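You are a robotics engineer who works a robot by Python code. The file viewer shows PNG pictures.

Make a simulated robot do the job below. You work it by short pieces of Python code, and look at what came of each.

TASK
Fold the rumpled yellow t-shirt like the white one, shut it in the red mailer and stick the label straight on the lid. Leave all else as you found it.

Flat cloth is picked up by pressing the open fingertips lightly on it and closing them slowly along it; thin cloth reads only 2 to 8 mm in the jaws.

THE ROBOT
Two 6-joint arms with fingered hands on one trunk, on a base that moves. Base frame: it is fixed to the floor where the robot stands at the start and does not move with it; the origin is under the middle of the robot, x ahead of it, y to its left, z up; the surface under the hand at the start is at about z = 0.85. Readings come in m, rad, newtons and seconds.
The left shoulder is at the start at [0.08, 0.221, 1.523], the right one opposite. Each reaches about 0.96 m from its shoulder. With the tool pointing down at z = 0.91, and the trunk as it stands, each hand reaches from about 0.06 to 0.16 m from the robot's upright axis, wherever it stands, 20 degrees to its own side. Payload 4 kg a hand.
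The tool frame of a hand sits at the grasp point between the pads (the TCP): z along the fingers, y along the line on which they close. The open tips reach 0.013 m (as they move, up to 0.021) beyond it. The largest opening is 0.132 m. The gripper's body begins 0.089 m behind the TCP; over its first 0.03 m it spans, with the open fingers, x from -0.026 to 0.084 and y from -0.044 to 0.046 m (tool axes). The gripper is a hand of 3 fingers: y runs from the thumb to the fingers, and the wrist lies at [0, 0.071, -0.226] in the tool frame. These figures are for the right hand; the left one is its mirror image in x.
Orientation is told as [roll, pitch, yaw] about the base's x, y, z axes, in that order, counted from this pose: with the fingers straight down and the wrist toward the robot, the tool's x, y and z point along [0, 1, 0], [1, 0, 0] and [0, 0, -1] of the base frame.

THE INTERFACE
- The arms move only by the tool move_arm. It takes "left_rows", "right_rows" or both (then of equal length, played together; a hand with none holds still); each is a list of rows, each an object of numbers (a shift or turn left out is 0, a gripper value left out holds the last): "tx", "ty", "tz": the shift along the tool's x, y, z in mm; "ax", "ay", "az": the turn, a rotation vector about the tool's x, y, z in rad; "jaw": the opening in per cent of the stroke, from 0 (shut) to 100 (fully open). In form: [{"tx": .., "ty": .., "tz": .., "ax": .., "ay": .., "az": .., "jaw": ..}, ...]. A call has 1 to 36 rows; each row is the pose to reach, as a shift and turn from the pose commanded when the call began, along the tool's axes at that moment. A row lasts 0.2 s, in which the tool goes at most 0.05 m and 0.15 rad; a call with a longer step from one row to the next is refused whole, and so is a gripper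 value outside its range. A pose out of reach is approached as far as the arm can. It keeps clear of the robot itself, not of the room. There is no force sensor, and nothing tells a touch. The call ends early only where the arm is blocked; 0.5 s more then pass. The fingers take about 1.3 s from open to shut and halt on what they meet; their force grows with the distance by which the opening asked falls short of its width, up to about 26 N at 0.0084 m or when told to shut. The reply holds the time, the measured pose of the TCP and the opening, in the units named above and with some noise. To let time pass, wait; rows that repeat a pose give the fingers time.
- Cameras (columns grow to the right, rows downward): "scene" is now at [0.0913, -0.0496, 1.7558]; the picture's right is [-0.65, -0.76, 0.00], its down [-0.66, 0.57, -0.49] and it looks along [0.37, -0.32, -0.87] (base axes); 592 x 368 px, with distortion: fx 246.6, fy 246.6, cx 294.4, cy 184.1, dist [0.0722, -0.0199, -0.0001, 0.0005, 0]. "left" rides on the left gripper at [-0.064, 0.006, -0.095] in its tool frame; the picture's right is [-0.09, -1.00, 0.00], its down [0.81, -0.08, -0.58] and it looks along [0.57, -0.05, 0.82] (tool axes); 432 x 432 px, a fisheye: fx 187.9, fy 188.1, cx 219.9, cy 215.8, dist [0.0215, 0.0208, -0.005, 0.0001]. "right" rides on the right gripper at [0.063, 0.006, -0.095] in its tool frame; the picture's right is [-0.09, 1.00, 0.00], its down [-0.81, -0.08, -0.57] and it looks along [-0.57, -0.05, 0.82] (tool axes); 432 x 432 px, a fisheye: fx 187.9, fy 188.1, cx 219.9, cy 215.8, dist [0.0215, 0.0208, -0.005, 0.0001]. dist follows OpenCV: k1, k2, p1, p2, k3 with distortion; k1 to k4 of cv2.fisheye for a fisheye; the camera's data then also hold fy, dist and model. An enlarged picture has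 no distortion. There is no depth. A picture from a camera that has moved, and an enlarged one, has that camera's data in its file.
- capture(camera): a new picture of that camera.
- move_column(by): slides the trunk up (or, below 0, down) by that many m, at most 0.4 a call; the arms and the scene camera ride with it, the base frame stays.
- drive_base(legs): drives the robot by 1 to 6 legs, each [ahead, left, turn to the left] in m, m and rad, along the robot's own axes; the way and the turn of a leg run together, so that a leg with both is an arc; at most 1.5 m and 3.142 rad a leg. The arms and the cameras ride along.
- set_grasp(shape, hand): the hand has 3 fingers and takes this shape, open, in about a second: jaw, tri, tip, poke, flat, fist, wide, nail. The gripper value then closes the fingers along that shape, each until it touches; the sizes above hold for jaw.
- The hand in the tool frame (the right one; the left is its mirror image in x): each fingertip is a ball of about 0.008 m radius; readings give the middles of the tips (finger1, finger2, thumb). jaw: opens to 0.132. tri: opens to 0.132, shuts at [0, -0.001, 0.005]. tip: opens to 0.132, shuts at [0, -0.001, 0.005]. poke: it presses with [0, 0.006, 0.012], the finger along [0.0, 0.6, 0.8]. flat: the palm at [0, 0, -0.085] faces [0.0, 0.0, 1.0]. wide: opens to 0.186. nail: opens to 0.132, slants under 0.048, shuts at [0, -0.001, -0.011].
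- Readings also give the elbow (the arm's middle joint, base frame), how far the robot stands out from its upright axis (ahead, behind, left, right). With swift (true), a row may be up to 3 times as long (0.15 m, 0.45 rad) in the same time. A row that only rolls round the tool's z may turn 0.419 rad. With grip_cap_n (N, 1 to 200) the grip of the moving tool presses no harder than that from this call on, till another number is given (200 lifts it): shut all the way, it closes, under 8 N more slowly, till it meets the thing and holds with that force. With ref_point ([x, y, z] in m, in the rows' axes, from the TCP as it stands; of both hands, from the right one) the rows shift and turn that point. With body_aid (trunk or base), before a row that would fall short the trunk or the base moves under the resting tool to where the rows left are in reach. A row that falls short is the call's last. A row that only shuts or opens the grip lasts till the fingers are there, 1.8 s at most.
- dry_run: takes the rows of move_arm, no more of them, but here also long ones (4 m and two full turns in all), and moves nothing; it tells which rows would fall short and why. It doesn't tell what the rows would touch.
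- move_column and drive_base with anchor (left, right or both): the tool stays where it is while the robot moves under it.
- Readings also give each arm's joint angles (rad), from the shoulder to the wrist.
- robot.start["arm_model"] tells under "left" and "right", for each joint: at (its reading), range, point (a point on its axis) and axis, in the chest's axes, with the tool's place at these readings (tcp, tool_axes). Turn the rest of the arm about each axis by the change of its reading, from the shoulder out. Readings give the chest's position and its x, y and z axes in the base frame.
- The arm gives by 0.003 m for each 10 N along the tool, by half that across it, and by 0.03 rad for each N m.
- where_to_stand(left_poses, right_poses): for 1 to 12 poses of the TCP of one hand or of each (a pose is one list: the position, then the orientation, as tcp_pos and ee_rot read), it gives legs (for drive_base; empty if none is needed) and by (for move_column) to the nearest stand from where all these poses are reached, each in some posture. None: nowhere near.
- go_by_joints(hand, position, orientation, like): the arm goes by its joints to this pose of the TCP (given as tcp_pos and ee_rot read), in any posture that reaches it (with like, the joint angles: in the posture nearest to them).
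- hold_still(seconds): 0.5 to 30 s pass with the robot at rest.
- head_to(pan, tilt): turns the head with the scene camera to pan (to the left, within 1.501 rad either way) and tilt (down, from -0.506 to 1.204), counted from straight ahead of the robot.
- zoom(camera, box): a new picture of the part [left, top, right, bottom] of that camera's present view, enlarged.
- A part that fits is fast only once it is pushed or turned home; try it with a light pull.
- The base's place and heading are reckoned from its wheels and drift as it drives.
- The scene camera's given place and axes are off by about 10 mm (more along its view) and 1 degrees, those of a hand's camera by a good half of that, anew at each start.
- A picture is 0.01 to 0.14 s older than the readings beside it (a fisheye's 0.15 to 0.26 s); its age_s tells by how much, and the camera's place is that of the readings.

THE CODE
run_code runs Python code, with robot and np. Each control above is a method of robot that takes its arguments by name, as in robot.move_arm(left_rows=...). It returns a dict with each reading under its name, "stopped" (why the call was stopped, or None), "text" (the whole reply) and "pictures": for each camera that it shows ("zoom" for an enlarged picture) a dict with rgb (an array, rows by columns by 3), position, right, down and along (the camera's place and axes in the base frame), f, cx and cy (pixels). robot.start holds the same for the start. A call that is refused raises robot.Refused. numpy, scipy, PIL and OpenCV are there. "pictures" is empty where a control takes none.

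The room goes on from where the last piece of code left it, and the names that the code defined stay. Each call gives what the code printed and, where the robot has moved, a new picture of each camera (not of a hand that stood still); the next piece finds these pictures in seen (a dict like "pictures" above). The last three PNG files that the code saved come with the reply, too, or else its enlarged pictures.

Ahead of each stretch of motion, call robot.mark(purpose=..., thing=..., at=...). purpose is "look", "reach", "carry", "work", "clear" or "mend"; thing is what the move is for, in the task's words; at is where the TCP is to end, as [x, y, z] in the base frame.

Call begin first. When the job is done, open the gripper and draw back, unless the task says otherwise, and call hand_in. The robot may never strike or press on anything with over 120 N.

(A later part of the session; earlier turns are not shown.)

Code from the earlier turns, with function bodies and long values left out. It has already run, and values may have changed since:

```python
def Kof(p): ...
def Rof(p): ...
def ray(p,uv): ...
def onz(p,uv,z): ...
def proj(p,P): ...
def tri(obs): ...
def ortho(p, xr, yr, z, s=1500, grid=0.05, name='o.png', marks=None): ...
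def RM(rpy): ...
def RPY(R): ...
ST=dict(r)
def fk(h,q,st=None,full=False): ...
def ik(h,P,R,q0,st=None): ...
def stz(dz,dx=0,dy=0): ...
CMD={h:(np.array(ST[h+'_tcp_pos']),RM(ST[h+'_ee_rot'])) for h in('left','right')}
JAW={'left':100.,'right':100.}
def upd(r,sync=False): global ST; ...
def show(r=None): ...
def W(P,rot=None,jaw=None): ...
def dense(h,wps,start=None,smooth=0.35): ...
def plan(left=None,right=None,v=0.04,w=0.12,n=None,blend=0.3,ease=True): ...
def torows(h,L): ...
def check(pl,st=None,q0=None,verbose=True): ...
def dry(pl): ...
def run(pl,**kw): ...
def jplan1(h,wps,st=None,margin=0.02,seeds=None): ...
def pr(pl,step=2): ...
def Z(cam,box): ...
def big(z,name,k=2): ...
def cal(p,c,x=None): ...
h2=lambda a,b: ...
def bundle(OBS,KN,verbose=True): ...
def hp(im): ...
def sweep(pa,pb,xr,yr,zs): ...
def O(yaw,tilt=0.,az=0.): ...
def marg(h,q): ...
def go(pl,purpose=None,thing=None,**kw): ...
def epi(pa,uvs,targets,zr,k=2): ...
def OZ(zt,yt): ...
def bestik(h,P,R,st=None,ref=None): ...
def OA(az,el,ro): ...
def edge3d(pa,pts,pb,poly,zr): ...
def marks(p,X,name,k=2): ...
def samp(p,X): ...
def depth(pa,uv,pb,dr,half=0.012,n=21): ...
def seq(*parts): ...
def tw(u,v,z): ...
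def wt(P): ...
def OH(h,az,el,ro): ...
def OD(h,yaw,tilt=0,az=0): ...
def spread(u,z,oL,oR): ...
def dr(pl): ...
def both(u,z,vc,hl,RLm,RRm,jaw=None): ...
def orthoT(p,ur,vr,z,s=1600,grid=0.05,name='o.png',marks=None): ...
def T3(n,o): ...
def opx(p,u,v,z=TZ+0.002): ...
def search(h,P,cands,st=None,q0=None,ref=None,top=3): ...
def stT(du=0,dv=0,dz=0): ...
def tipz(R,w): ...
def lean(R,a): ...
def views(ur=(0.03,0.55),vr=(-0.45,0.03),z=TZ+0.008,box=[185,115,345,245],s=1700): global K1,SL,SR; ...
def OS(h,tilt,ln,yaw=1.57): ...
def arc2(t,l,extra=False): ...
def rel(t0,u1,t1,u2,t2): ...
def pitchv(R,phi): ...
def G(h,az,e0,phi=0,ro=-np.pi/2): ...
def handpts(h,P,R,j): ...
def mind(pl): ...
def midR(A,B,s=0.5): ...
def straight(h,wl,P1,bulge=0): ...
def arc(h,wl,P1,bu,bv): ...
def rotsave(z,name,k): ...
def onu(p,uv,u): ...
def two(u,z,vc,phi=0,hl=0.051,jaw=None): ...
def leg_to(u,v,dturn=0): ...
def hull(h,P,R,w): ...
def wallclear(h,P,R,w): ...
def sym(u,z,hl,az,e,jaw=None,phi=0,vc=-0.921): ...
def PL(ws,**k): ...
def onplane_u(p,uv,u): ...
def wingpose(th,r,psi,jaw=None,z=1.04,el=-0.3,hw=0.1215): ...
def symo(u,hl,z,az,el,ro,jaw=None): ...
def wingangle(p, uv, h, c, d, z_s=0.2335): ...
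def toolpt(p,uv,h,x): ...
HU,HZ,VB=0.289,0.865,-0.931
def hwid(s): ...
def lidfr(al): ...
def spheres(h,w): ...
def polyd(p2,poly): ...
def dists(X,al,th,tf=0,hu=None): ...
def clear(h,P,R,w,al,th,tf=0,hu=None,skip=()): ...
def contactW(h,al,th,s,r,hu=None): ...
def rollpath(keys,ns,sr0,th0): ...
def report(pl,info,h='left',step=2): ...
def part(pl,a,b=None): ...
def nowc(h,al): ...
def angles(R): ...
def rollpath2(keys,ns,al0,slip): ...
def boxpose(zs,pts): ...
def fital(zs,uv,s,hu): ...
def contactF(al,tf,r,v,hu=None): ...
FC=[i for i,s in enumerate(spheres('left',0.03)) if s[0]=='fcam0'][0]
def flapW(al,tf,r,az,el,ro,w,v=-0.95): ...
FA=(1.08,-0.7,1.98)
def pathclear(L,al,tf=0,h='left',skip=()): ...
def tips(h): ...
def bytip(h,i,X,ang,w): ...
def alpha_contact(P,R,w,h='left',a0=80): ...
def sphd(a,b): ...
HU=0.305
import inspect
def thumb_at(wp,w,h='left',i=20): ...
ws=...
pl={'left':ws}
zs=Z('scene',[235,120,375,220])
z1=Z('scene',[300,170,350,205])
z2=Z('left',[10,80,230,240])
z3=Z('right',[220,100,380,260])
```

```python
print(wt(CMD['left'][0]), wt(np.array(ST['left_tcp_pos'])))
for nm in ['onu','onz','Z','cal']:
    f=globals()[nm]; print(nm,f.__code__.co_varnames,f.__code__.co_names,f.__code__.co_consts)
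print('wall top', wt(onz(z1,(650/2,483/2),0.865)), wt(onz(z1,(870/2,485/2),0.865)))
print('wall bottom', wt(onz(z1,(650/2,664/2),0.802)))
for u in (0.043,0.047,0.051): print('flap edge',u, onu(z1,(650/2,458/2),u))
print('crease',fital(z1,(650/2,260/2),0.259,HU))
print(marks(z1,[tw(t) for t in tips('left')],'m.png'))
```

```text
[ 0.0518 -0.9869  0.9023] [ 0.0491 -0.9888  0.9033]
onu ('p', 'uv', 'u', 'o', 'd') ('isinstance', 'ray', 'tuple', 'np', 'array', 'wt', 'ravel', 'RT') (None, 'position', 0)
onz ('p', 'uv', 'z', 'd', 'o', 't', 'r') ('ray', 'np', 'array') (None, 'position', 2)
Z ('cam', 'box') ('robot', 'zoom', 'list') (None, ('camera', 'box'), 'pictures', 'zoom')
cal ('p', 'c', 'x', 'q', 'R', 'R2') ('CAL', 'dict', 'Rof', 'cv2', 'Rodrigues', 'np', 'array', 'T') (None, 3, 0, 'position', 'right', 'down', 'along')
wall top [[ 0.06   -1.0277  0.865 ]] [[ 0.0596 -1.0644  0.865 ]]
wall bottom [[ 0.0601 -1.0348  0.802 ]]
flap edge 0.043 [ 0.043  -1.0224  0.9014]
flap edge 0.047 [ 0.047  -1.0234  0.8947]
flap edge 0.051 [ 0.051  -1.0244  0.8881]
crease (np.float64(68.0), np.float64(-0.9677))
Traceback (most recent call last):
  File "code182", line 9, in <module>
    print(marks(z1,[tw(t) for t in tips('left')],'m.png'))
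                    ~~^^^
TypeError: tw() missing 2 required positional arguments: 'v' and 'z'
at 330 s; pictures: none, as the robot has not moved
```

```python
c1=cal(z1,'scene')
print('wall top', wt(onz(c1,(650/2,483/2),0.865)), wt(onz(c1,(870/2,485/2),0.865)))
print('wall bottom', wt(onz(c1,(650/2,664/2),0.802)))
for u in (0.043,0.047,0.051): print('flap edge',u, onu(c1,(650/2,458/2),u))
print('crease',fital(c1,(650/2,260/2),0.259,HU))
print(marks(c1,[tw(*t) for t in tips('left')],'m.png'))
```

```text
wall top [[ 0.0383 -1.015   0.865 ]] [[ 0.0379 -1.0516  0.865 ]]
wall bottom [[ 0.0377 -1.0214  0.802 ]]
flap edge 0.043 [ 0.043  -1.0153  0.8653]
flap edge 0.047 [ 0.047  -1.0162  0.8584]
flap edge 0.051 [ 0.051  -1.0172  0.8516]
crease (np.float64(72.7), np.float64(-0.9576))
None
at 330 s; pictures: m.png
```

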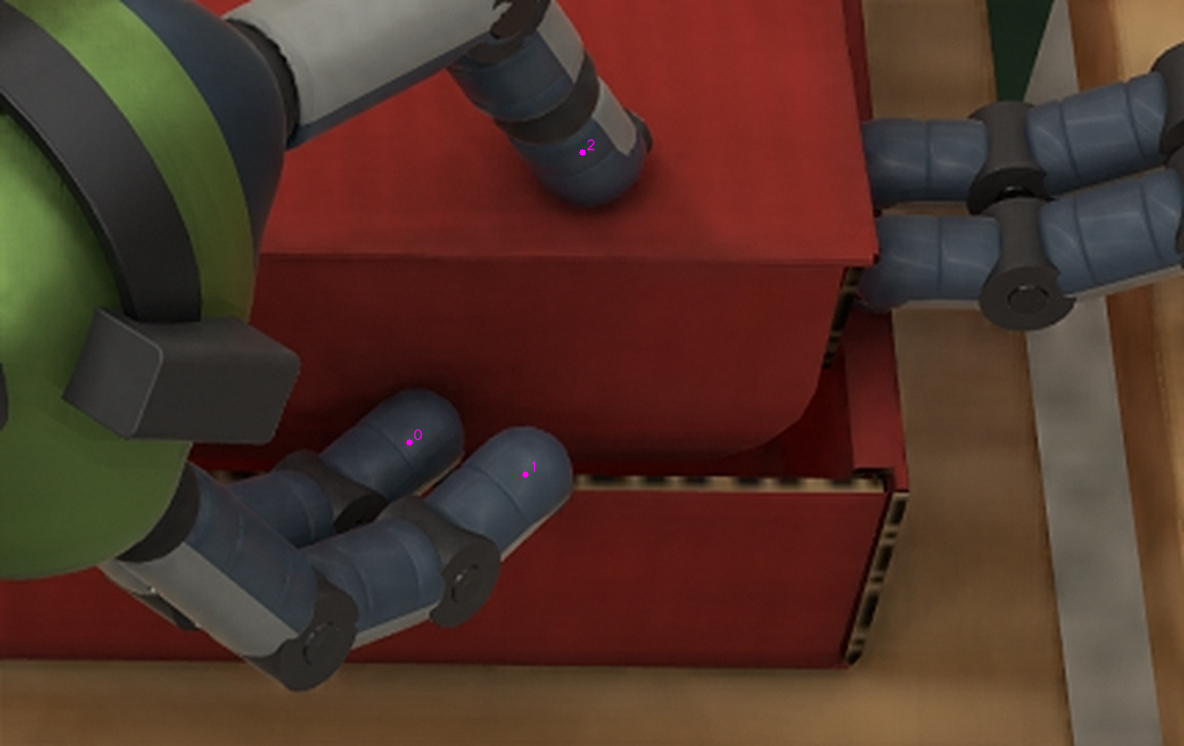

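```python
from scipy.spatial.transform import Rotation as Rot
ev=(tw(0,1,0)-tw(0,0,0)); eu=(tw(1,0,0)-tw(0,0,0))
RFA=OH('left',*FA); RFA=RFA if np.ndim(RFA)==2 else RM(RFA)
def Rb(b): return Rot.from_rotvec(ev*np.radians(b)).as_matrix()@RFA
print([j['range'] for j in robot.start['arm_model']['left']['joints']] if 'joints' in robot.start['arm_model']['left'] else robot.start['arm_model']['left'])
keys=[(0.0685,0.917,5,0.039),(0.0675,0.911,13,0.039),(0.0665,0.903,21,0.039),(0.066,0.893,26,0.039),(0.0655,0.883,28,0.039),(0.065,0.874,28,0.039)]
wsL=[]
for u,z,b,w in keys:
    wp=bytip('left',20,np.array([u,-0.9985,z]),Rb(b),w); wsL.append(wp)
    print(u,z,b,np.round(thumb_at(wp,w,i=FC),4),np.round(thumb_at(wp,w,i=0),4))
check({'left':wsL})
print(wt(CMD['right'][0]))
```

```text
{'at': [0.0, 0.70651, 0.0, 0.56374, 0.0, -1.96629, -0.00035], 'range': [[-1.8675, 1.8675], [-1.15192, 2.16421], [0.0, 0.0], [0.03491, 2.56563], [-2.86234, 2.86234], [-2.00713, 2.00713], [-3.00197, 3.00197]], 'point': [[0.075, 0.2222, 0.1038], [0.0753, 0.2221, 0.0002], [0.1486, 0.2221, -0.0852], [0.3484, 0.2219, -0.2596], [0.4419, 0.2219, -0.328], [0.6643, 0.2218, -0.3961], [0.6196, 0.2218, -0.45]], 'axis': [[-0.0031, 0.0009, 1.0], [0.0, -1.0, 0.0009], [0.0, 0.0, 0.0], [0.0, -1.0, 0.0009], [-0.9561, 0.0002, 0.2932], [0.0, -1.0, 0.0008], [0.6389, 0.0006, 0.7693]], 'slides': [False, False, False, False, False, False, False], 'tcp': [0.5947, 0.2216, -0.6221], 'tool_axes': [[0.0003, 1.0, -0.0011], [1.0, -0.0003, 0.0051], [0.0051, -0.0011, -1.0]]}
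0.0685 0.917 5 [ 0.0386 -0.9722  0.8772] [ 0.0227 -0.988   0.8859]
0.0675 0.911 13 [ 0.0323 -0.9722  0.8758] [ 0.0179 -0.988   0.8866]
0.0665 0.903 21 [ 0.0268 -0.9722  0.873 ] [ 0.0139 -0.988   0.8857]
0.066 0.893 26 [ 0.0238 -0.9722  0.8666] [ 0.0121 -0.988   0.8804]
0.0655 0.883 28 [ 0.0224 -0.9722  0.8581] [ 0.0112 -0.988   0.8723]
0.065 0.874 28 [ 0.0219 -0.9722  0.8491] [ 0.0107 -0.988   0.8633]
left rows 6 max err 0.0000 at 5 qmin [-0.33 -0.02  0.    1.58  0.86 -0.77  2.35] qmax [-0.3   0.09  0.    1.7   1.17 -0.54  2.89]
[ 0.0953 -1.0363  0.9193]
at 330 s; pictures: none, as the robot has not moved
```

```python
keys=[(0.0685,0.917,5,0.040),(0.0675,0.911,12,0.040),(0.067,0.905,18,0.040),(0.0665,0.898,22,0.040),(0.066,0.890,24,0.040),(0.0655,0.883,24,0.040),(0.065,0.877,24,0.040),(0.065,0.8725,24,0.040)]
wsL=[bytip('left',20,np.array([u,-0.9985,z]),Rb(b),w) for u,z,b,w in keys]
P0,RR=CMD['right']
ez=np.array([0,0,1.])
offs=[(0,0),(0,0),(-0.007,0.005),(-0.018,0.016),(-0.028,0.032),(-0.035,0.047),(-0.039,0.057),(-0.04,0.06)]
wsR=[W(P0+ev*a+ez*b,RR,JAW['right']) for a,b in offs]
wp=wsL[-1]
for nm,c,r in spheres('left',0.04):
    X=wt(wp[0]+wp[1]@c)
    if X[0]>0.037-r and X[2]-r<0.895: print(nm,np.round(X,3),r,round(X[2]-r,4))
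pl={'left':wsL,'right':wsR}
print(dr(pl)); check(pl); print(mind(pl))
```

```text
th0 [ 0.065 -0.998  0.872] 0.008 0.8645
th [ 0.067 -0.995  0.879] 0.009 0.87
th [ 0.07  -0.991  0.885] 0.009 0.8764
th [ 0.072 -0.988  0.892] 0.009 0.8827
th [ 0.075 -0.982  0.901] 0.011 0.8896
cam [ 0.064 -0.869  0.899] 0.018 0.881
every row is in reach
left 
left rows 8 max err 0.0000 at 4 qmin [-0.33 -0.02  0.    1.59  0.89 -0.73  2.34] qmax [-0.31  0.07  0.    1.7   1.17 -0.54  2.83]
right rows 8 max err 0.0000 at 7 qmin [ 0.27  0.48  0.    0.81  1.79 -1.82  1.57] qmax [ 0.34  0.49  0.    1.03  1.82 -1.79  1.78]
[0.049, 0.048, 0.055, 0.067, 0.079, 0.092, 0.103, 0.108]
at 330 s; pictures: scene
```

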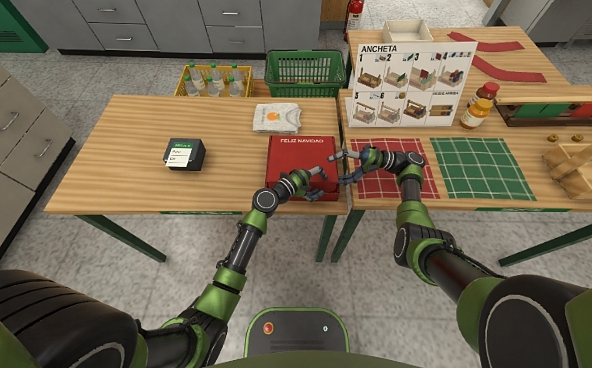

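```python
go(pl,'work','red mailer lid')
print(tips('left')); print(tips('right'))
zs=Z('scene',[235,120,375,220]); big(zs,'zs.png')
```

```text
left rows 8 max err 0.0000 at 4 qmin [-0.33 -0.02  0.    1.59  0.89 -0.73  2.34] qmax [-0.31  0.07  0.    1.7   1.17 -0.54  2.83]
right rows 8 max err 0.0000 at 7 qmin [ 0.27  0.48  0.    0.81  1.79 -1.82  1.57] qmax [ 0.34  0.49  0.    1.03  1.82 -1.79  1.78]
t 332.0 stopped None base [-0.2262, -0.2362, -0.078] chest z 1.3847
  left [0.3063, -0.359, 0.8667] [0.65, 0.401, 2.687] w 0.0392 q [-0.312, 0.045, 0.0, 1.616, 0.932, -0.693, 2.766]
  right [0.355, -0.4536, 0.9781] [-0.475, 1.098, -2.126] w 0.0871 q [0.347, 0.456, 0.0, 1.063, 1.831, -1.82, 1.799]
[[ 0.0228 -0.9749  0.844 ]
 [ 0.0138 -0.9908  0.8609]
 [ 0.0642 -0.9994  0.8758]]
[[ 0.0968 -1.0955  0.9271]
 [ 0.073  -1.0934  0.9323]
 [ 0.1081 -1.0536  1.0237]]
at 332 s; pictures: scene, right, left, zs.png
```

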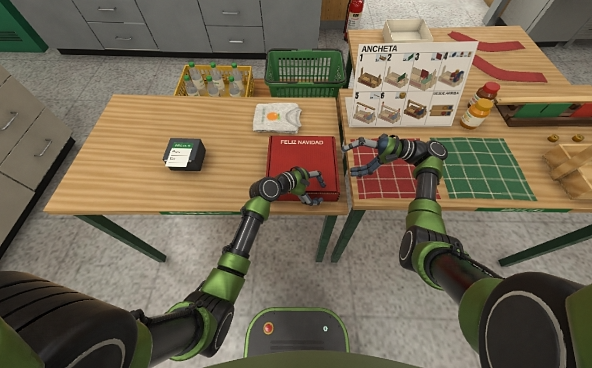

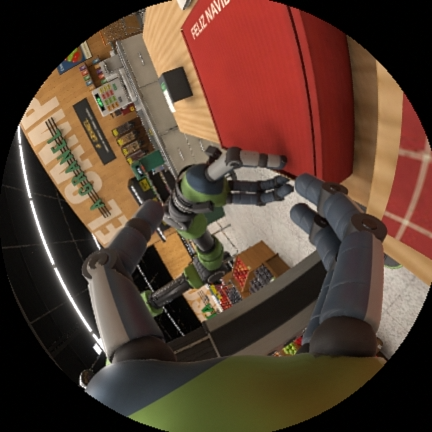

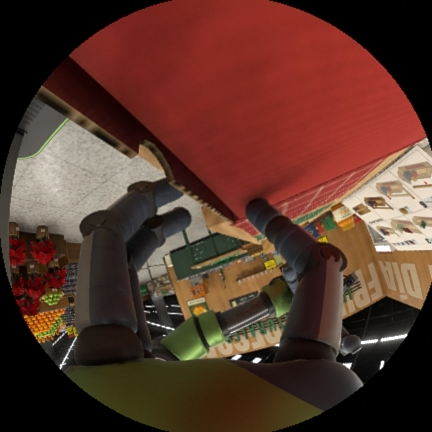

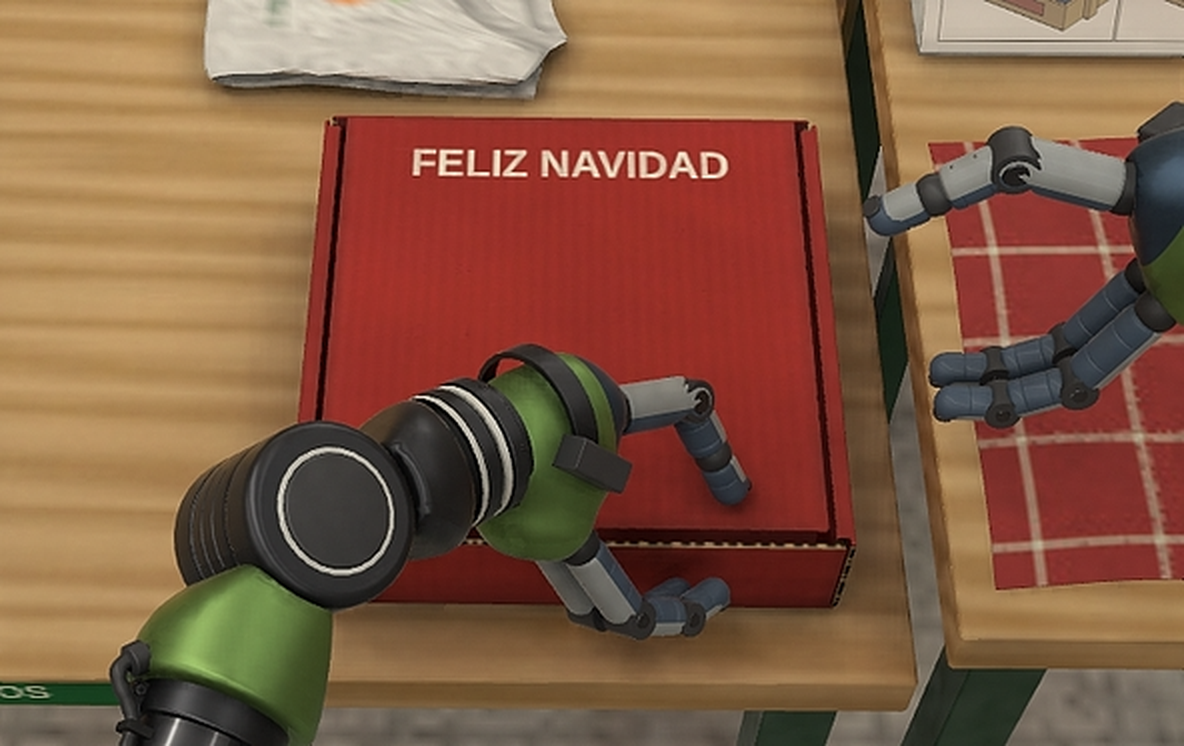

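```python
z1=Z('scene',[300,170,350,205]); big(z1,'z1.png')
z2=Z('right',[190,0,390,200]); big(z2,'z2.png',2)
z3=Z('scene',[262,128,345,165]); big(z3,'z3.png',2)
```

```text
at 332 s; pictures: z1.png, z2.png, z3.png
```

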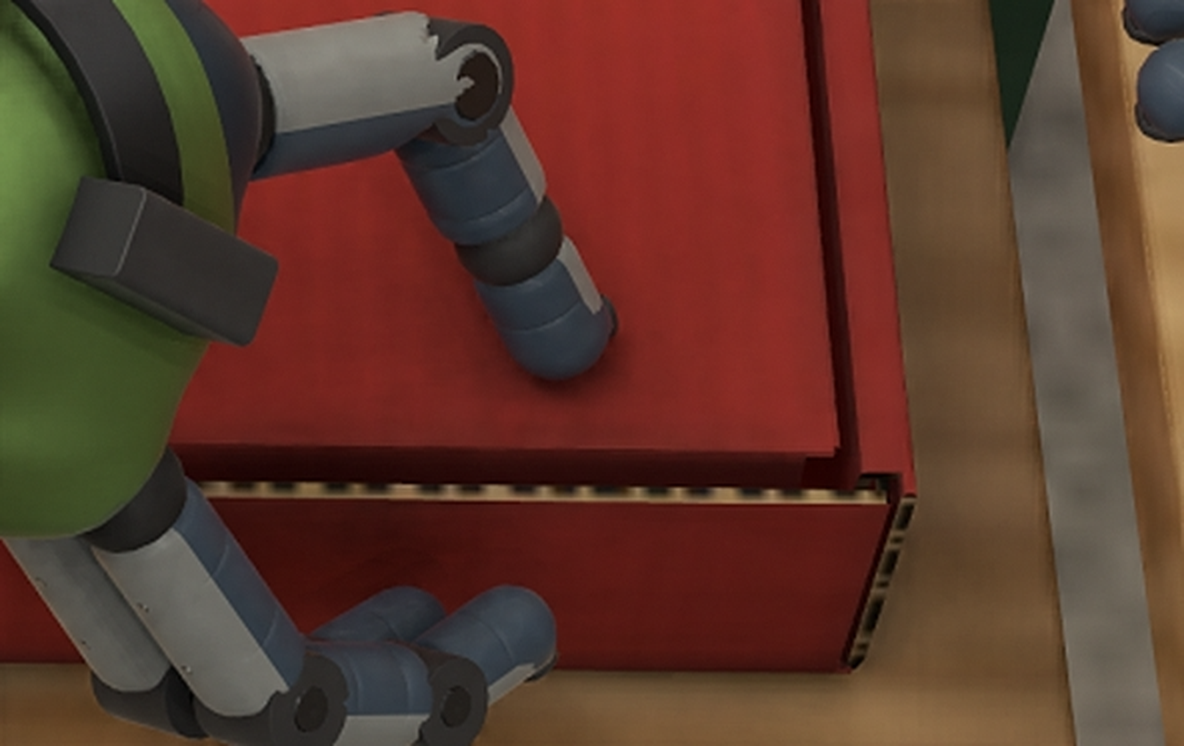

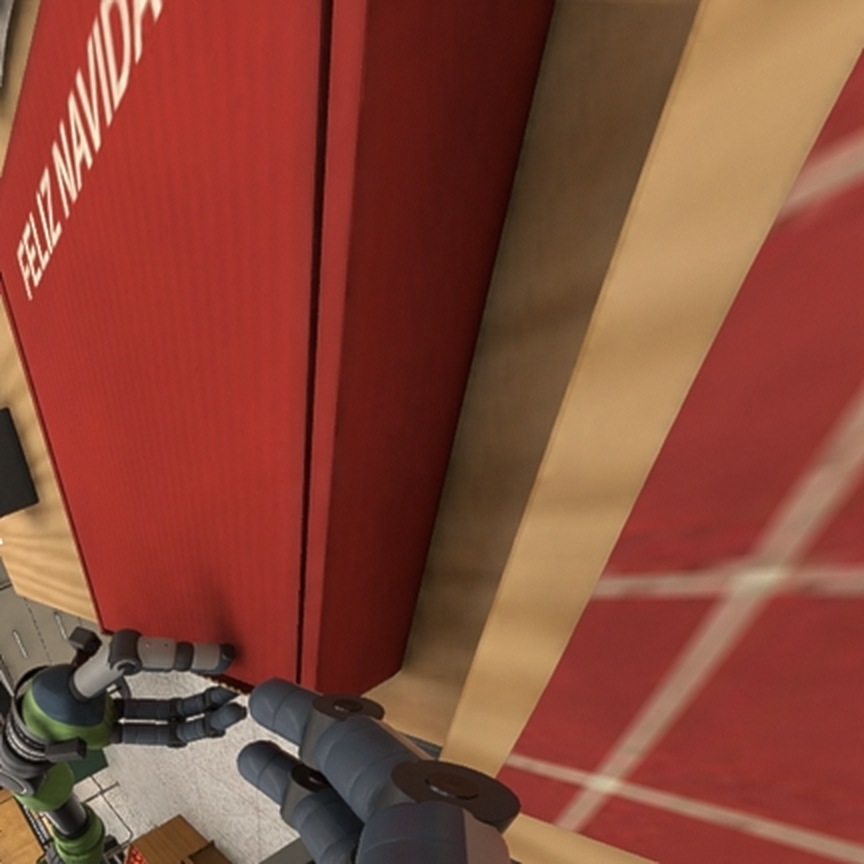

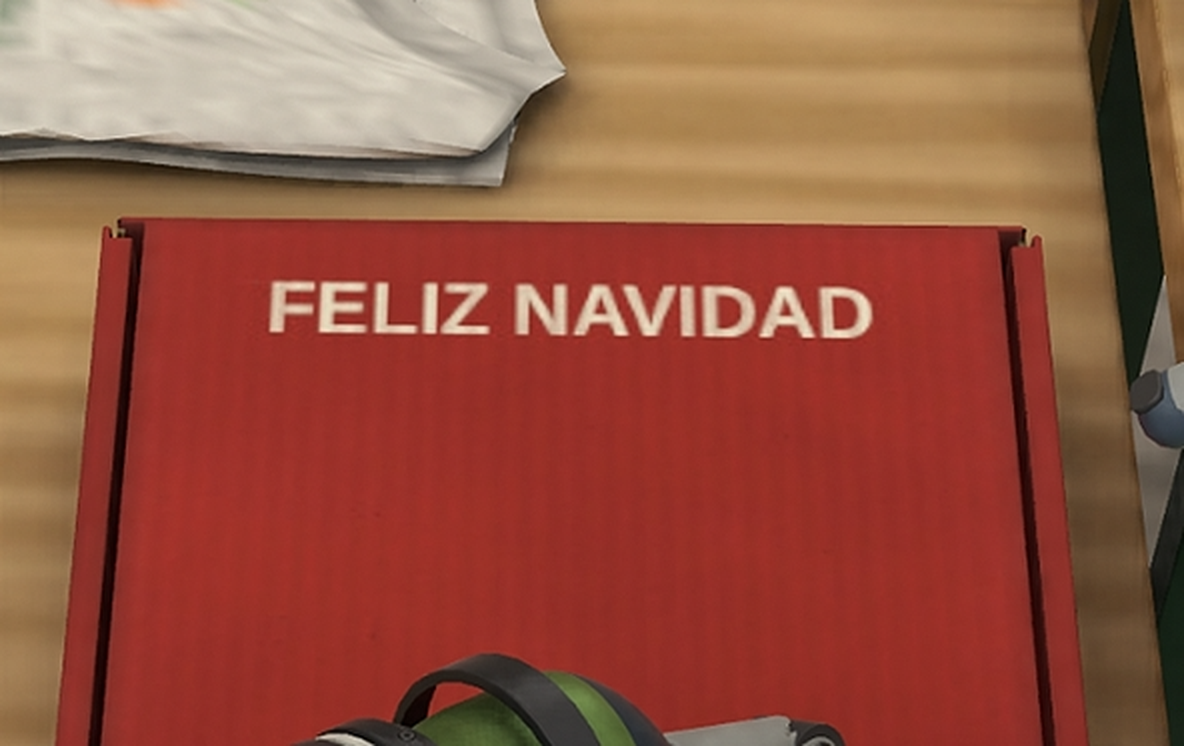

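```python
zd=cal(Z('scene',[150,130,220,176]),'scene'); big(zd,'zd.png')
zd2=Z('right',[150,55,205,110]); big(zd2,'zd2.png',2)
```

```text
at 332 s; pictures: zd.png, zd2.png
```

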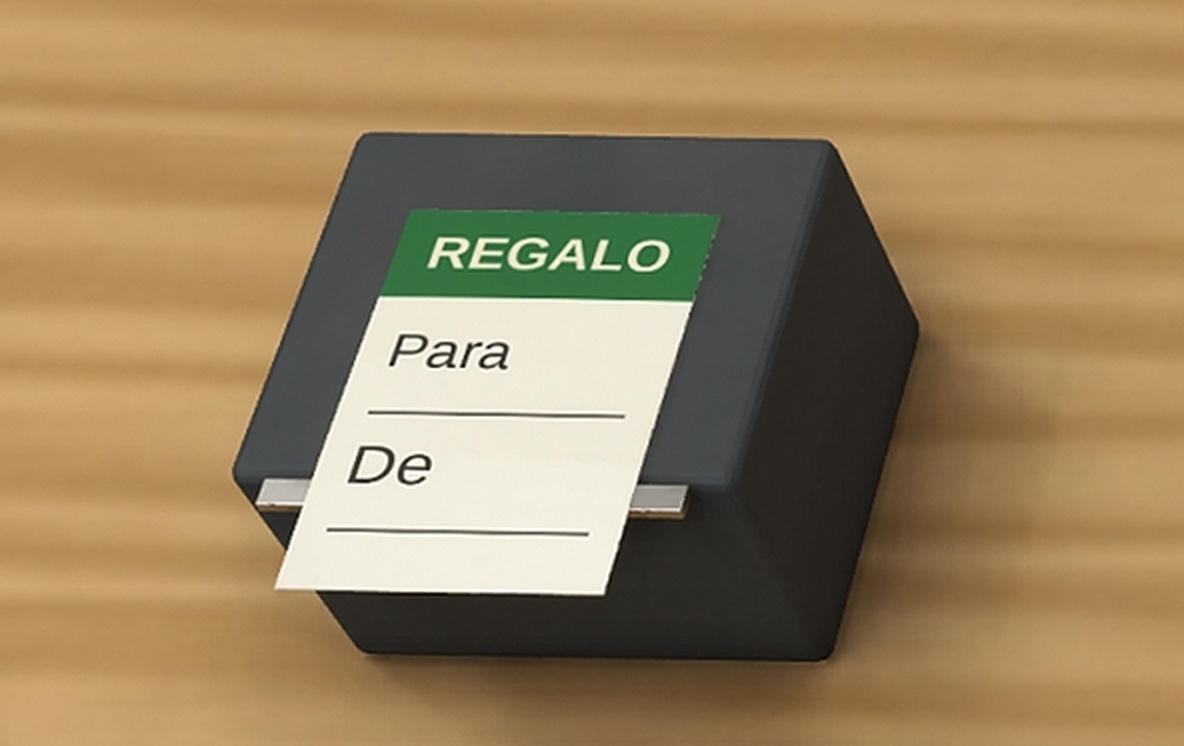

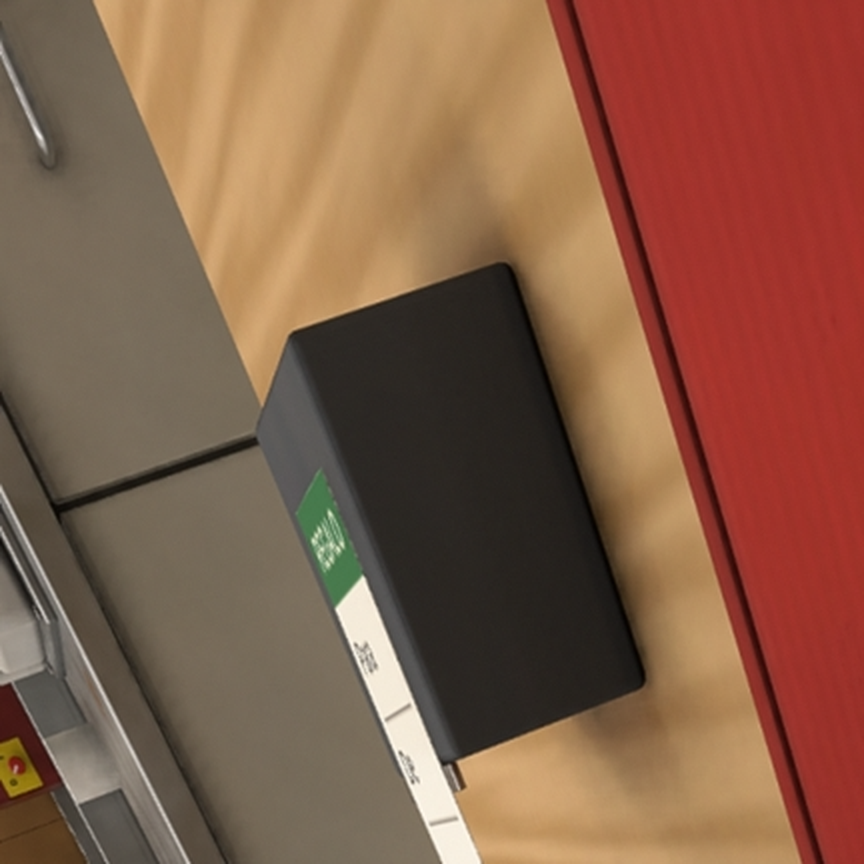

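```python
zd2=cal(Z('right',[152,66,207,121]),'right'); big(zd2,'zd2.png',2)
pts={'TL':(411,209),'TR':(721,215),'BR':(605,596),'BL':(274,588),'barR':(684,513),'barL':(256,505),'dTR':(835,142),'dBR':(735,487)}
for k,(x,y) in pts.items():
    print(k,[np.round(wt(onz(zd,(x/2,y/2),z))[0],4) for z in (0.872,0.875)])
print('base', wt(onz(zd,(825/2,660/2),0.802)), wt(onz(zd,(365/2,654/2),0.802)))
f=T3; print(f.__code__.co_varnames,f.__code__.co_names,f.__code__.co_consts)
```

```text
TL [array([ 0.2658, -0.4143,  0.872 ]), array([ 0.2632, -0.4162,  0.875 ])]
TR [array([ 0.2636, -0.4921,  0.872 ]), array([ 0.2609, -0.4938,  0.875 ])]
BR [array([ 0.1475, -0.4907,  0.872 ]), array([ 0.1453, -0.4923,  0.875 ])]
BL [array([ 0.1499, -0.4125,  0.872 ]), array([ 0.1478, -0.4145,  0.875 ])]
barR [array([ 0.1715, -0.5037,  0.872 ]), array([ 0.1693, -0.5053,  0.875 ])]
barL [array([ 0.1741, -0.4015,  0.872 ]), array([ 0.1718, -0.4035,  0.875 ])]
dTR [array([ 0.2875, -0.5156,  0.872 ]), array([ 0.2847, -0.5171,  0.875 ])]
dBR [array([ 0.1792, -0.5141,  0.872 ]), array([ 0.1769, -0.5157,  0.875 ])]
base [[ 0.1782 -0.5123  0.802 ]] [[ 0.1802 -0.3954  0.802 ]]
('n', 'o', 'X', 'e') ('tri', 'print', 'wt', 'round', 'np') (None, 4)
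at 332 s; pictures: zd2.png
```

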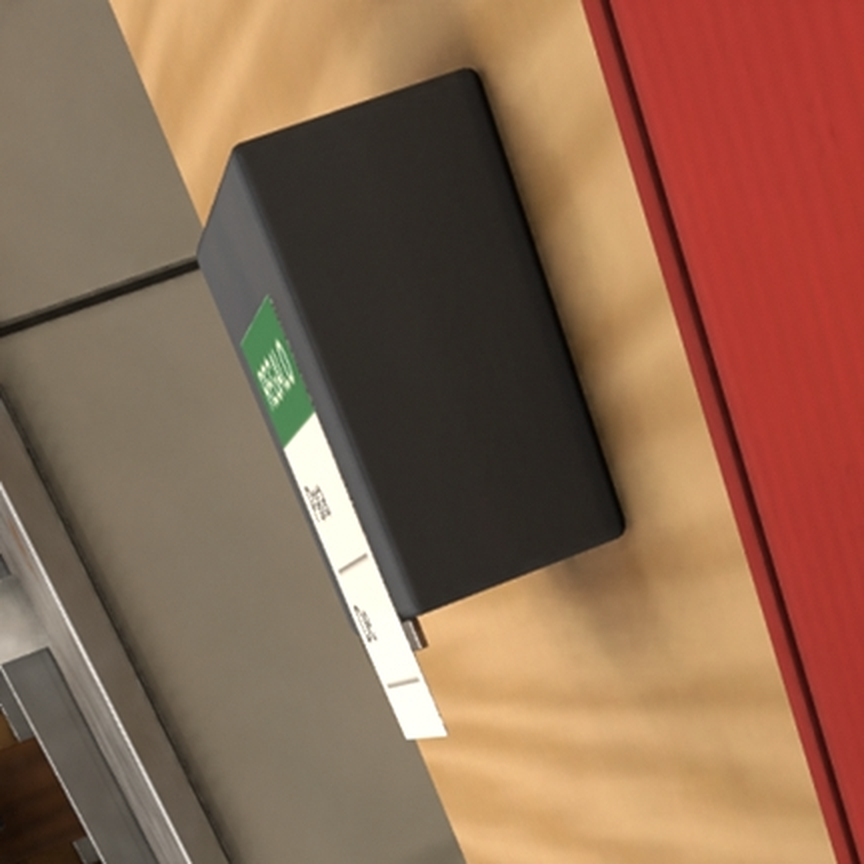

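```python
ptsR={'TL':(241,345),'TR':(270,295),'BR':(447,736),'BL':(406,739),'barR':(424,646)}
for k in ptsR:
    a=pts[k]; b=ptsR[k]
    T3(k,[(zd,(a[0]/2,a[1]/2)),(zd2,(b[0]/2,b[1]/2))])
T3('baseBR',[(zd,(829/2,658/2)),(zd2,(624/2,532/2))])
T3('baseTR',[(zd,(919/2,328/2)),(zd2,(474/2,69/2))])
```

```text
TL [ 0.2596 -0.4188  0.8788] [0.0002 0.0002]
TR [ 0.2578 -0.4956  0.8781] [0.0003 0.0003]
BR [ 0.1435 -0.4939  0.8781] [0.0003 0.0003]
BL [ 0.1453 -0.4168  0.8784] [0. 0.]
barR [ 0.168  -0.5062  0.8766] [0. 0.]
baseBR [ 0.1763 -0.5148  0.8054] [0.0001 0.0001]
baseTR [ 0.2839 -0.516   0.8042] [0.0003 0.0003]
at 332 s; pictures: none, as the robot has not moved
```

```python
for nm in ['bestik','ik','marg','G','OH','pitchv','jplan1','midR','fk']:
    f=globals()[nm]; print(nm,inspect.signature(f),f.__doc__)
for s in spheres('left',0.0): print(s[0],np.round(s[1],3),s[2],end=' | ')
print()
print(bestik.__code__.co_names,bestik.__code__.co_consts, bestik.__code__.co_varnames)
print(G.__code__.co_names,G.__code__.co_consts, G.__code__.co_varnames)
```

```text
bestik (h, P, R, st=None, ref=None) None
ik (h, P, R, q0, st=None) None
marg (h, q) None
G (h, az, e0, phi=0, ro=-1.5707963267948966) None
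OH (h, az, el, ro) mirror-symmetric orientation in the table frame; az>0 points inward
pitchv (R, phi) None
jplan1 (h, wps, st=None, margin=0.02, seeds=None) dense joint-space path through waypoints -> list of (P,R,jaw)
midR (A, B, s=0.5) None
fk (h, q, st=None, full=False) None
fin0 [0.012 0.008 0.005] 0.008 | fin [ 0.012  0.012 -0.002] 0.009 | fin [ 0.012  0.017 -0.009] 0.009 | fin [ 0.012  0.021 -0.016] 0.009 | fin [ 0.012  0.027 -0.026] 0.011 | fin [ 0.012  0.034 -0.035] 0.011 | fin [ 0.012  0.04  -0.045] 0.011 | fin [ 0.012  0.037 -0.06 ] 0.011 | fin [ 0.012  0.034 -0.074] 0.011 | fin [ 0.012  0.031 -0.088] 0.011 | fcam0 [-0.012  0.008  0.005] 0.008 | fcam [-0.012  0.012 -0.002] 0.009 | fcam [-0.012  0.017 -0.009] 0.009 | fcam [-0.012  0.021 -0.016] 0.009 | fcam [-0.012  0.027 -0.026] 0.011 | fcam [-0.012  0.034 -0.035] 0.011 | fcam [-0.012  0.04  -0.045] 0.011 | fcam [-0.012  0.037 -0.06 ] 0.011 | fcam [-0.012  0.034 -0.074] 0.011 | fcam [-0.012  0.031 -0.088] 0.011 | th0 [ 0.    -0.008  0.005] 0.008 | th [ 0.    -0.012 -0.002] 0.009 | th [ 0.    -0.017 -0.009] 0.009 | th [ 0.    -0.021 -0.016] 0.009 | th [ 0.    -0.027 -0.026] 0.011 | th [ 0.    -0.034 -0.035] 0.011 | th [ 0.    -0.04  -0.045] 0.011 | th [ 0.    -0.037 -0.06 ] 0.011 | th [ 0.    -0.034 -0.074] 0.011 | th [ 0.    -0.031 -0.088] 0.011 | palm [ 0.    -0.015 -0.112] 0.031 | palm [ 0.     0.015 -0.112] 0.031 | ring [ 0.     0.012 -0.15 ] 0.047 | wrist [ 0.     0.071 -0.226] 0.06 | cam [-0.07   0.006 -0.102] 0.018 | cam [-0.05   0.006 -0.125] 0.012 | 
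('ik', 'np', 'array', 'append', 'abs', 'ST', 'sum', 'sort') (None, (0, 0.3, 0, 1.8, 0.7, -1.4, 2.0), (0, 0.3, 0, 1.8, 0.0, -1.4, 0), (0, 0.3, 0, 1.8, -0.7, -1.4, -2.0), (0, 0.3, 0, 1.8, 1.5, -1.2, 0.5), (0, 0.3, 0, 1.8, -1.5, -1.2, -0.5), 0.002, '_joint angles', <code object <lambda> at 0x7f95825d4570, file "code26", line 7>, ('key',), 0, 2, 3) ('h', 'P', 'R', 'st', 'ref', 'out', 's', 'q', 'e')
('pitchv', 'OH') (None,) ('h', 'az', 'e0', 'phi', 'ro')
at 332 s; pictures: none, as the robot has not moved
```

```python
import itertools
def allik(h,P,R,st=None):
    out=[]
    for q4 in (-2.2,-1.2,-0.3,0.3,1.2,2.2):
        for q5 in (-1.3,-0.4,0.4,1.3):
            for q6 in (-2.2,0,2.2):
                q,e=ik(h,P,R,np.array([0,0.2,0,1.5,q4,q5,q6]),st)
                if e<0.002 and not any(np.abs(q-o).max()<0.05 for o in out): out.append(q)
    return out
def asR(R): return R if np.ndim(R)==2 else RM(R)
for ro in (np.pi/2,-np.pi/2):
  for az in (0.0,0.4):
    for nm,X,e in (('pick',(0.155,-0.454,0.876),0.1),('lay',(0.125,-0.9235,0.92),0.5)):
        R=asR(G('left',az,0.1,e-0.1,ro))
        sol=allik('left',tw(*X),R)
        print(round(ro,2),az,nm,'z',np.round(wt(tw(0,0,0)+R[:,2]),2),[np.round(q,2).tolist() for q in sol])
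```

```text
1.57 0.0 pick z [ 1.  -0.  -0.1] [[0.6, 0.28, 0.0, 0.75, -0.51, 1.27, -2.61], [0.6, 0.28, 0.0, 0.75, 2.63, -1.27, 0.53]]
1.57 0.0 lay z [ 0.88  0.   -0.48] [[-0.64, 0.03, 0.0, 1.52, -1.92, -0.68, -1.28], [-0.65, 0.03, 0.0, 1.52, 1.22, 0.68, 1.86]]
1.57 0.4 pick z [ 0.92 -0.39 -0.1 ] []
1.57 0.4 lay z [ 0.81 -0.39 -0.45] [[-0.41, -0.05, 0.0, 1.59, -2.85, -0.27, -0.14], [-0.41, -0.05, 0.0, 1.58, 0.29, 0.27, 3.0]]
-1.57 0.0 pick z [ 1.  -0.  -0.1] [[0.58, 0.13, 0.0, 1.41, 0.5, -0.92, -0.76], [0.58, 0.13, 0.0, 1.41, -2.64, 0.92, 2.38]]
-1.57 0.0 lay z [ 0.88  0.   -0.48] [[-0.55, 0.19, 0.0, 1.68, -0.19, -1.55, 0.53]]
-1.57 0.4 pick z [ 0.92 -0.39 -0.1 ] [[0.71, 0.33, 0.0, 1.14, 0.74, -1.18, -1.3], [0.71, 0.33, 0.0, 1.14, -2.4, 1.18, 1.84]]
-1.57 0.4 lay z [ 0.81 -0.39 -0.45] [[-0.36, 0.13, 0.0, 1.74, 0.14, -1.47, 0.04]]
at 332 s; pictures: none, as the robot has not moved
```

```python
def ang_of(h,R):
    from scipy.optimize import least_squares
    best=None
    for ro in (-2,0,2):
        r=least_squares(lambda a:(asR(OH(h,*a))-R).ravel(),[0.8,-0.5,ro])
        if best is None or r.cost<best.cost: best=r
    return best.x
a0=ang_of('left',CMD['left'][1]); print(a0, wt(CMD['left'][0]))
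LAZ=0.02   # label yaw (az>0 = toward -v)
def obst(h,P,R,w):
    # least clearance to table, mailer, dispenser
    boxes={'table':((-0.004,0.7),(-1.094,0.2),(0.7,0.802)),'mailer':((0.036,0.309),(-1.062,-0.787),(0.8,0.869)),'disp':((0.170,0.29),(-0.518,-0.395),(0.8,0.876)),'tab2':((-0.02,0.8),(-2,-1.11),(0.7,0.853))}
    out={}
    for nm,c,r in spheres(h,w):
        X=wt(P+R@c)
        for b,B in boxes.items():
            d=np.linalg.norm([max(B[i][0]-X[i],0,X[i]-B[i][1]) for i in range(3)])-r
            if b not in out or d<out[b][0]: out[b]=(round(d,4),nm)
    return out
def smooth(s): return s*s*(3-2*s)
from scipy.interpolate import PchipInterpolator as PC
X0=wt(CMD['left'][0])
sk=[0,0.07,0.18,0.45,0.75,1.0]
XK=np.array([X0,X0+[-0.006,0.004,0.025],X0+[-0.015,0.04,0.07],[0.04,-0.76,0.985],[0.05,-0.53,0.945],[0.105,-0.454,0.880]])
AK=np.array([a0,a0+[0,0,-0.08],a0+[-0.06,0.03,-0.5],[1.05,-0.62,0.6],[0.42,-0.3,-0.8],[LAZ,-0.05,-np.pi/2]])
WK=[0.04,0.04,0.04,0.035,0.03,0.028]
fx,fa,fw=PC(sk,XK),PC(sk,AK),PC(sk,WK)
N=34
tt=np.linspace(0,1,N+1)[1:]
vel=np.minimum(1,np.minimum(np.linspace(0,1,1001)/0.04+0.3,(1-np.linspace(0,1,1001))/0.1+0.15)); cs=np.cumsum(vel); cs=(cs-cs[0])/(cs[-1]-cs[0])
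ss=np.interp(tt,np.linspace(0,1,1001),cs)
wsL=[W(tw(*fx(s)),asR(OH('left',*fa(s))),float(fw(s))/0.00132) for s in ss]
prev=CMD['left']
for k,wp in enumerate(wsL):
    d=np.linalg.norm(wp[0]-prev[0]); a=Rot.from_matrix(prev[1].T@wp[1]).magnitude(); prev=wp
    o=obst('left',wp[0],wp[1],wp[2]*0.00132)
    print(k,round(d,3),round(a,3),{b:o[b][0] for b in ('table','mailer','disp')})
pl={'left':wsL}; Q=check(pl)
```

```text
[ 1.4714 -0.8259  2.5376] [ 0.0406 -0.9858  0.8654]
0 0.007 0.011 {'table': np.float64(0.0413), 'mailer': np.float64(0.0028), 'disp': np.float64(0.3216)}
1 0.012 0.039 {'table': np.float64(0.0519), 'mailer': np.float64(0.0083), 'disp': np.float64(0.3229)}
2 0.013 0.055 {'table': np.float64(0.0632), 'mailer': np.float64(0.0101), 'disp': np.float64(0.3227)}
3 0.016 0.092 {'table': np.float64(0.076), 'mailer': np.float64(0.017), 'disp': np.float64(0.3184)}
4 0.018 0.118 {'table': np.float64(0.0887), 'mailer': np.float64(0.0267), 'disp': np.float64(0.3104)}
5 0.017 0.125 {'table': np.float64(0.0992), 'mailer': np.float64(0.0352), 'disp': np.float64(0.3001)}
6 0.016 0.124 {'table': np.float64(0.1073), 'mailer': np.float64(0.0417), 'disp': np.float64(0.2878)}
7 0.019 0.134 {'table': np.float64(0.1158), 'mailer': np.float64(0.0492), 'disp': np.float64(0.2741)}
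8 0.021 0.142 {'table': np.float64(0.1246), 'mailer': np.float64(0.0576), 'disp': np.float64(0.2602)}
9 0.023 0.147 {'table': np.float64(0.131), 'mailer': np.float64(0.0662), 'disp': np.float64(0.247)}
10 0.024 0.15 {'table': np.float64(0.1367), 'mailer': np.float64(0.0706), 'disp': np.float64(0.2356)}
11 0.024 0.151 {'table': np.float64(0.1419), 'mailer': np.float64(0.0751), 'disp': np.float64(0.2269)}
12 0.024 0.149 {'table': np.float64(0.1465), 'mailer': np.float64(0.0795), 'disp': np.float64(0.2211)}
13 0.024 0.144 {'table': np.float64(0.1501), 'mailer': np.float64(0.0856), 'disp': np.float64(0.2185)}
14 0.023 0.137 {'table': np.float64(0.1524), 'mailer': np.float64(0.0956), 'disp': np.float64(0.2184)}
15 0.024 0.134 {'table': np.float64(0.1536), 'mailer': np.float64(0.109), 'disp': np.float64(0.2115)}
16 0.026 0.136 {'table': np.float64(0.154), 'mailer': np.float64(0.1221), 'disp': np.float64(0.195)}
17 0.027 0.137 {'table': np.float64(0.1538), 'mailer': np.float64(0.1312), 'disp': np.float64(0.1805)}
18 0.027 0.138 {'table': np.float64(0.153), 'mailer': np.float64(0.1446), 'disp': np.float64(0.1683)}
19 0.027 0.138 {'table': np.float64(0.1517), 'mailer': np.float64(0.1611), 'disp': np.float64(0.1561)}
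20 0.026 0.137 {'table': np.float64(0.1465), 'mailer': np.float64(0.1794), 'disp': np.float64(0.1424)}
21 0.024 0.134 {'table': np.float64(0.1383), 'mailer': np.float64(0.1983), 'disp': np.float64(0.1316)}
22 0.022 0.13 {'table': np.float64(0.1298), 'mailer': np.float64(0.2164), 'disp': np.float64(0.1249)}
23 0.019 0.124 {'table': np.float64(0.1196), 'mailer': np.float64(0.2324), 'disp': np.float64(0.1214)}
24 0.015 0.117 {'table': np.float64(0.1089), 'mailer': np.float64(0.2455), 'disp': np.float64(0.119)}
25 0.015 0.114 {'table': np.float64(0.0978), 'mailer': np.float64(0.2579), 'disp': np.float64(0.1152)}
26 0.015 0.111 {'table': np.float64(0.0867), 'mailer': np.float64(0.2697), 'disp': np.float64(0.1098)}
27 0.015 0.109 {'table': np.float64(0.0755), 'mailer': np.float64(0.2737), 'disp': np.float64(0.1013)}
28 0.015 0.105 {'table': np.float64(0.0642), 'mailer': np.float64(0.2688), 'disp': np.float64(0.0912)}
29 0.015 0.102 {'table': np.float64(0.053), 'mailer': np.float64(0.2637), 'disp': np.float64(0.0809)}
30 0.015 0.098 {'table': np.float64(0.0417), 'mailer': np.float64(0.2587), 'disp': np.float64(0.0708)}
31 0.013 0.083 {'table': np.float64(0.0319), 'mailer': np.float64(0.2544), 'disp': np.float64(0.062)}
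32 0.008 0.053 {'table': np.float64(0.0253), 'mailer': np.float64(0.2515), 'disp': np.float64(0.0561)}
33 0.004 0.026 {'table': np.float64(0.022), 'mailer': np.float64(0.2501), 'disp': np.float64(0.0531)}
left rows 34 max err 0.0302 at 18 qmin [-0.31  0.02  0.    1.52  0.61 -2.01 -0.9 ] qmax [ 0.77  0.15  0.    1.79  1.56 -0.71  2.78]
at 332 s; pictures: none, as the robot has not moved
```

```python
qs=np.array(ST['left_joint angles']); 
qs,_=ik('left',CMD['left'][0],CMD['left'][1],qs)
Rend=asR(OH('left',LAZ,-0.05,-np.pi/2))
qe,e=ik('left',tw(0.105,-0.454,0.880),Rend,np.array([0.58,0.13,0,1.41,0.5,-0.92,-0.76])); print(qs,qe,e)
print([np.shape(x) for x in fk('left',qs)])
XK=np.array([X0,X0+[-0.006,0.004,0.025],X0+[-0.012,0.035,0.065],[0.05,-0.77,0.96],[0.055,-0.55,0.93],[0.105,-0.454,0.880]])
fx=PC(sk,XK); fq=PC([0,0.07,0.18,0.6,1.0],[0,0.02,0.12,0.58,1.0])
def mk(N):
    ss=np.interp(np.linspace(0,1,N+1)[1:],np.linspace(0,1,1001),cs)
    ws=[]
    for s in ss:
        q=qs+(qe-qs)*fq(s); q[5]-=0.25*np.sin(np.pi*fq(s))
        P,R=fk('left',q)[:2]
        ws.append(W(tw(*fx(s)),R,float(fw(s))/0.00132))
    ws[-1]=W(ws[-1][0],Rend,ws[-1][2])
    return ws
wsL=mk(34)
prev=CMD['left']
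for k,wp in enumerate(wsL):
    d=np.linalg.norm(wp[0]-prev[0]); a=Rot.from_matrix(prev[1].T@wp[1]).magnitude(); prev=wp
    o=obst('left',wp[0],wp[1],wp[2]*0.00132)
    print(k,round(d,3),round(a,3),[float(o[b][0]) for b in ('table','mailer','disp')],np.round(ang_of('left',wp[1]),2))
pl={'left':wsL}; Q=check(pl)
```

```text
[-0.307   0.0562  0.      1.5991  0.932  -0.6961  2.7677] [ 0.6672  0.0196  0.      1.5189  0.6119 -0.9425 -0.9011] 2.4577401566431156e-15
[(3,), (3, 3)]
0 0.008 0.011 [0.0417, 0.003, 0.3238] [ 1.47 -0.83  2.53]
1 0.011 0.035 [0.0527, 0.009, 0.3319] [ 1.45 -0.86  2.49]
2 0.012 0.05 [0.0642, 0.0112, 0.3414] [ 1.42 -0.89  2.44]
3 0.015 0.088 [0.0774, 0.0186, 0.3539] [ 1.37 -0.95  2.34]
4 0.016 0.113 [0.0905, 0.0289, 0.3588] [ 1.28 -1.02 -4.09]
5 0.014 0.115 [0.1007, 0.0375, 0.3615] [ 1.17 -1.08 -4.27]
6 0.014 0.107 [0.1077, 0.0431, 0.3618] [ 1.03 -1.13 -4.47]
7 0.017 0.11 [0.1145, 0.0488, 0.3601] [ 0.86 -1.16  1.58]
8 0.02 0.112 [0.119, 0.0547, 0.3568] [ 0.66 -1.18  1.32]
9 0.022 0.113 [0.1232, 0.0595, 0.3523] [ 0.46 -1.17  1.05]
10 0.023 0.115 [0.1271, 0.0619, 0.335] [ 0.28 -1.15  0.8 ]
11 0.024 0.115 [0.1306, 0.0644, 0.3152] [ 0.12 -1.11  0.57]
12 0.024 0.115 [0.1336, 0.0668, 0.2945] [ 0.01 -1.06  0.38]
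13 0.023 0.115 [0.1359, 0.0711, 0.2745] [-0.08 -1.    0.22]
14 0.022 0.115 [0.1376, 0.0803, 0.2559] [-0.14 -0.93  0.08]
15 0.023 0.114 [0.1384, 0.0797, 0.2378] [-0.18 -0.86 -0.04]
16 0.024 0.113 [0.1385, 0.0846, 0.2193] [-0.21 -0.79 -0.14]
17 0.025 0.111 [0.1379, 0.0946, 0.2011] [-0.23 -0.72 -0.24]
18 0.025 0.11 [0.1334, 0.1037, 0.1824] [-0.24 -0.65 -0.33]
19 0.025 0.108 [0.1283, 0.1137, 0.1647] [-0.24 -0.59 -0.42]
20 0.024 0.107 [0.123, 0.1267, 0.1496] [-0.24 -0.52 -0.5 ]
21 0.023 0.107 [0.1174, 0.1427, 0.1374] [-0.24 -0.46 -0.59]
22 0.021 0.107 [0.1115, 0.1603, 0.1286] [-0.23 -0.39 -0.67]
23 0.019 0.107 [0.1034, 0.178, 0.1227] [-0.21 -0.34 -0.75]
24 0.017 0.107 [0.0939, 0.1949, 0.116] [-0.2  -0.28 -0.84]
25 0.016 0.107 [0.0841, 0.212, 0.1075] [-0.18 -0.23 -0.93]
26 0.016 0.107 [0.0741, 0.2185, 0.0996] [-0.15 -0.19 -1.01]
27 0.016 0.107 [0.0643, 0.2218, 0.0924] [-0.13 -0.15 -1.11]
28 0.015 0.107 [0.0546, 0.226, 0.0848] [-0.1  -0.11 -1.2 ]
29 0.015 0.107 [0.0452, 0.2312, 0.0767] [-0.07 -0.08 -1.3 ]
30 0.015 0.107 [0.0363, 0.2374, 0.0684] [-0.04 -0.07 -1.4 ]
31 0.013 0.094 [0.0289, 0.2435, 0.0608] [-0.01 -0.05 -1.48]
32 0.008 0.063 [0.0243, 0.2479, 0.0557] [ 0.01 -0.05 -1.54]
33 0.004 0.031 [0.022, 0.2501, 0.0531] [ 0.02 -0.05 -1.57]
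left rows 34 max err 0.0000 at 17 qmin [-0.34 -0.21  0.    1.52  0.53 -1.32 -0.9 ] qmax [ 0.67  0.05  0.    2.17  0.9  -0.71  2.84]
at 332 s; pictures: none, as the robot has not moved
```

```python
wsL=mk(28); pl={'left':wsL}
prev=CMD['left']; mx=0
for wp in wsL: mx=max(mx,Rot.from_matrix(prev[1].T@wp[1]).magnitude()); prev=wp
print(mx)
go(pl,'reach','label')
print(tips('left'))
zs=cal(Z('scene',[235,120,375,220]),'scene'); big(zs,'zs.png')
zd=cal(Z('scene',[140,135,220,190]),'scene'); big(zd,'zd.png')
zl=cal(Z('left',[110,90,330,310]),'left'); big(zl,'zl.png')
```

```text
0.14015879834010964
left rows 28 max err 0.0000 at 0 qmin [-0.34 -0.21  0.    1.52  0.53 -1.32 -0.9 ] qmax [ 0.67  0.05  0.    2.17  0.89 -0.72  2.84]
left hand would fall short: row 26, 27, 28 (row 26: joint 6 at its end (1 is at the shoulder); short by 0.004 m and 1.815 rad; another posture of the arm reaches the last pose; with body_aid the robot looks for a place from which the rows are in reach)
left fingertips at the last pose, as now bent (base frame): [[0.42, 0.154, 0.908], [0.42, 0.178, 0.904], [0.415, 0.167, 0.852]]
[[ 0.0228 -0.9749  0.844 ]
 [ 0.0138 -0.9908  0.8609]
 [ 0.0642 -0.9994  0.8758]]
at 332 s; pictures: scene, zs.png, zd.png, zl.png
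```

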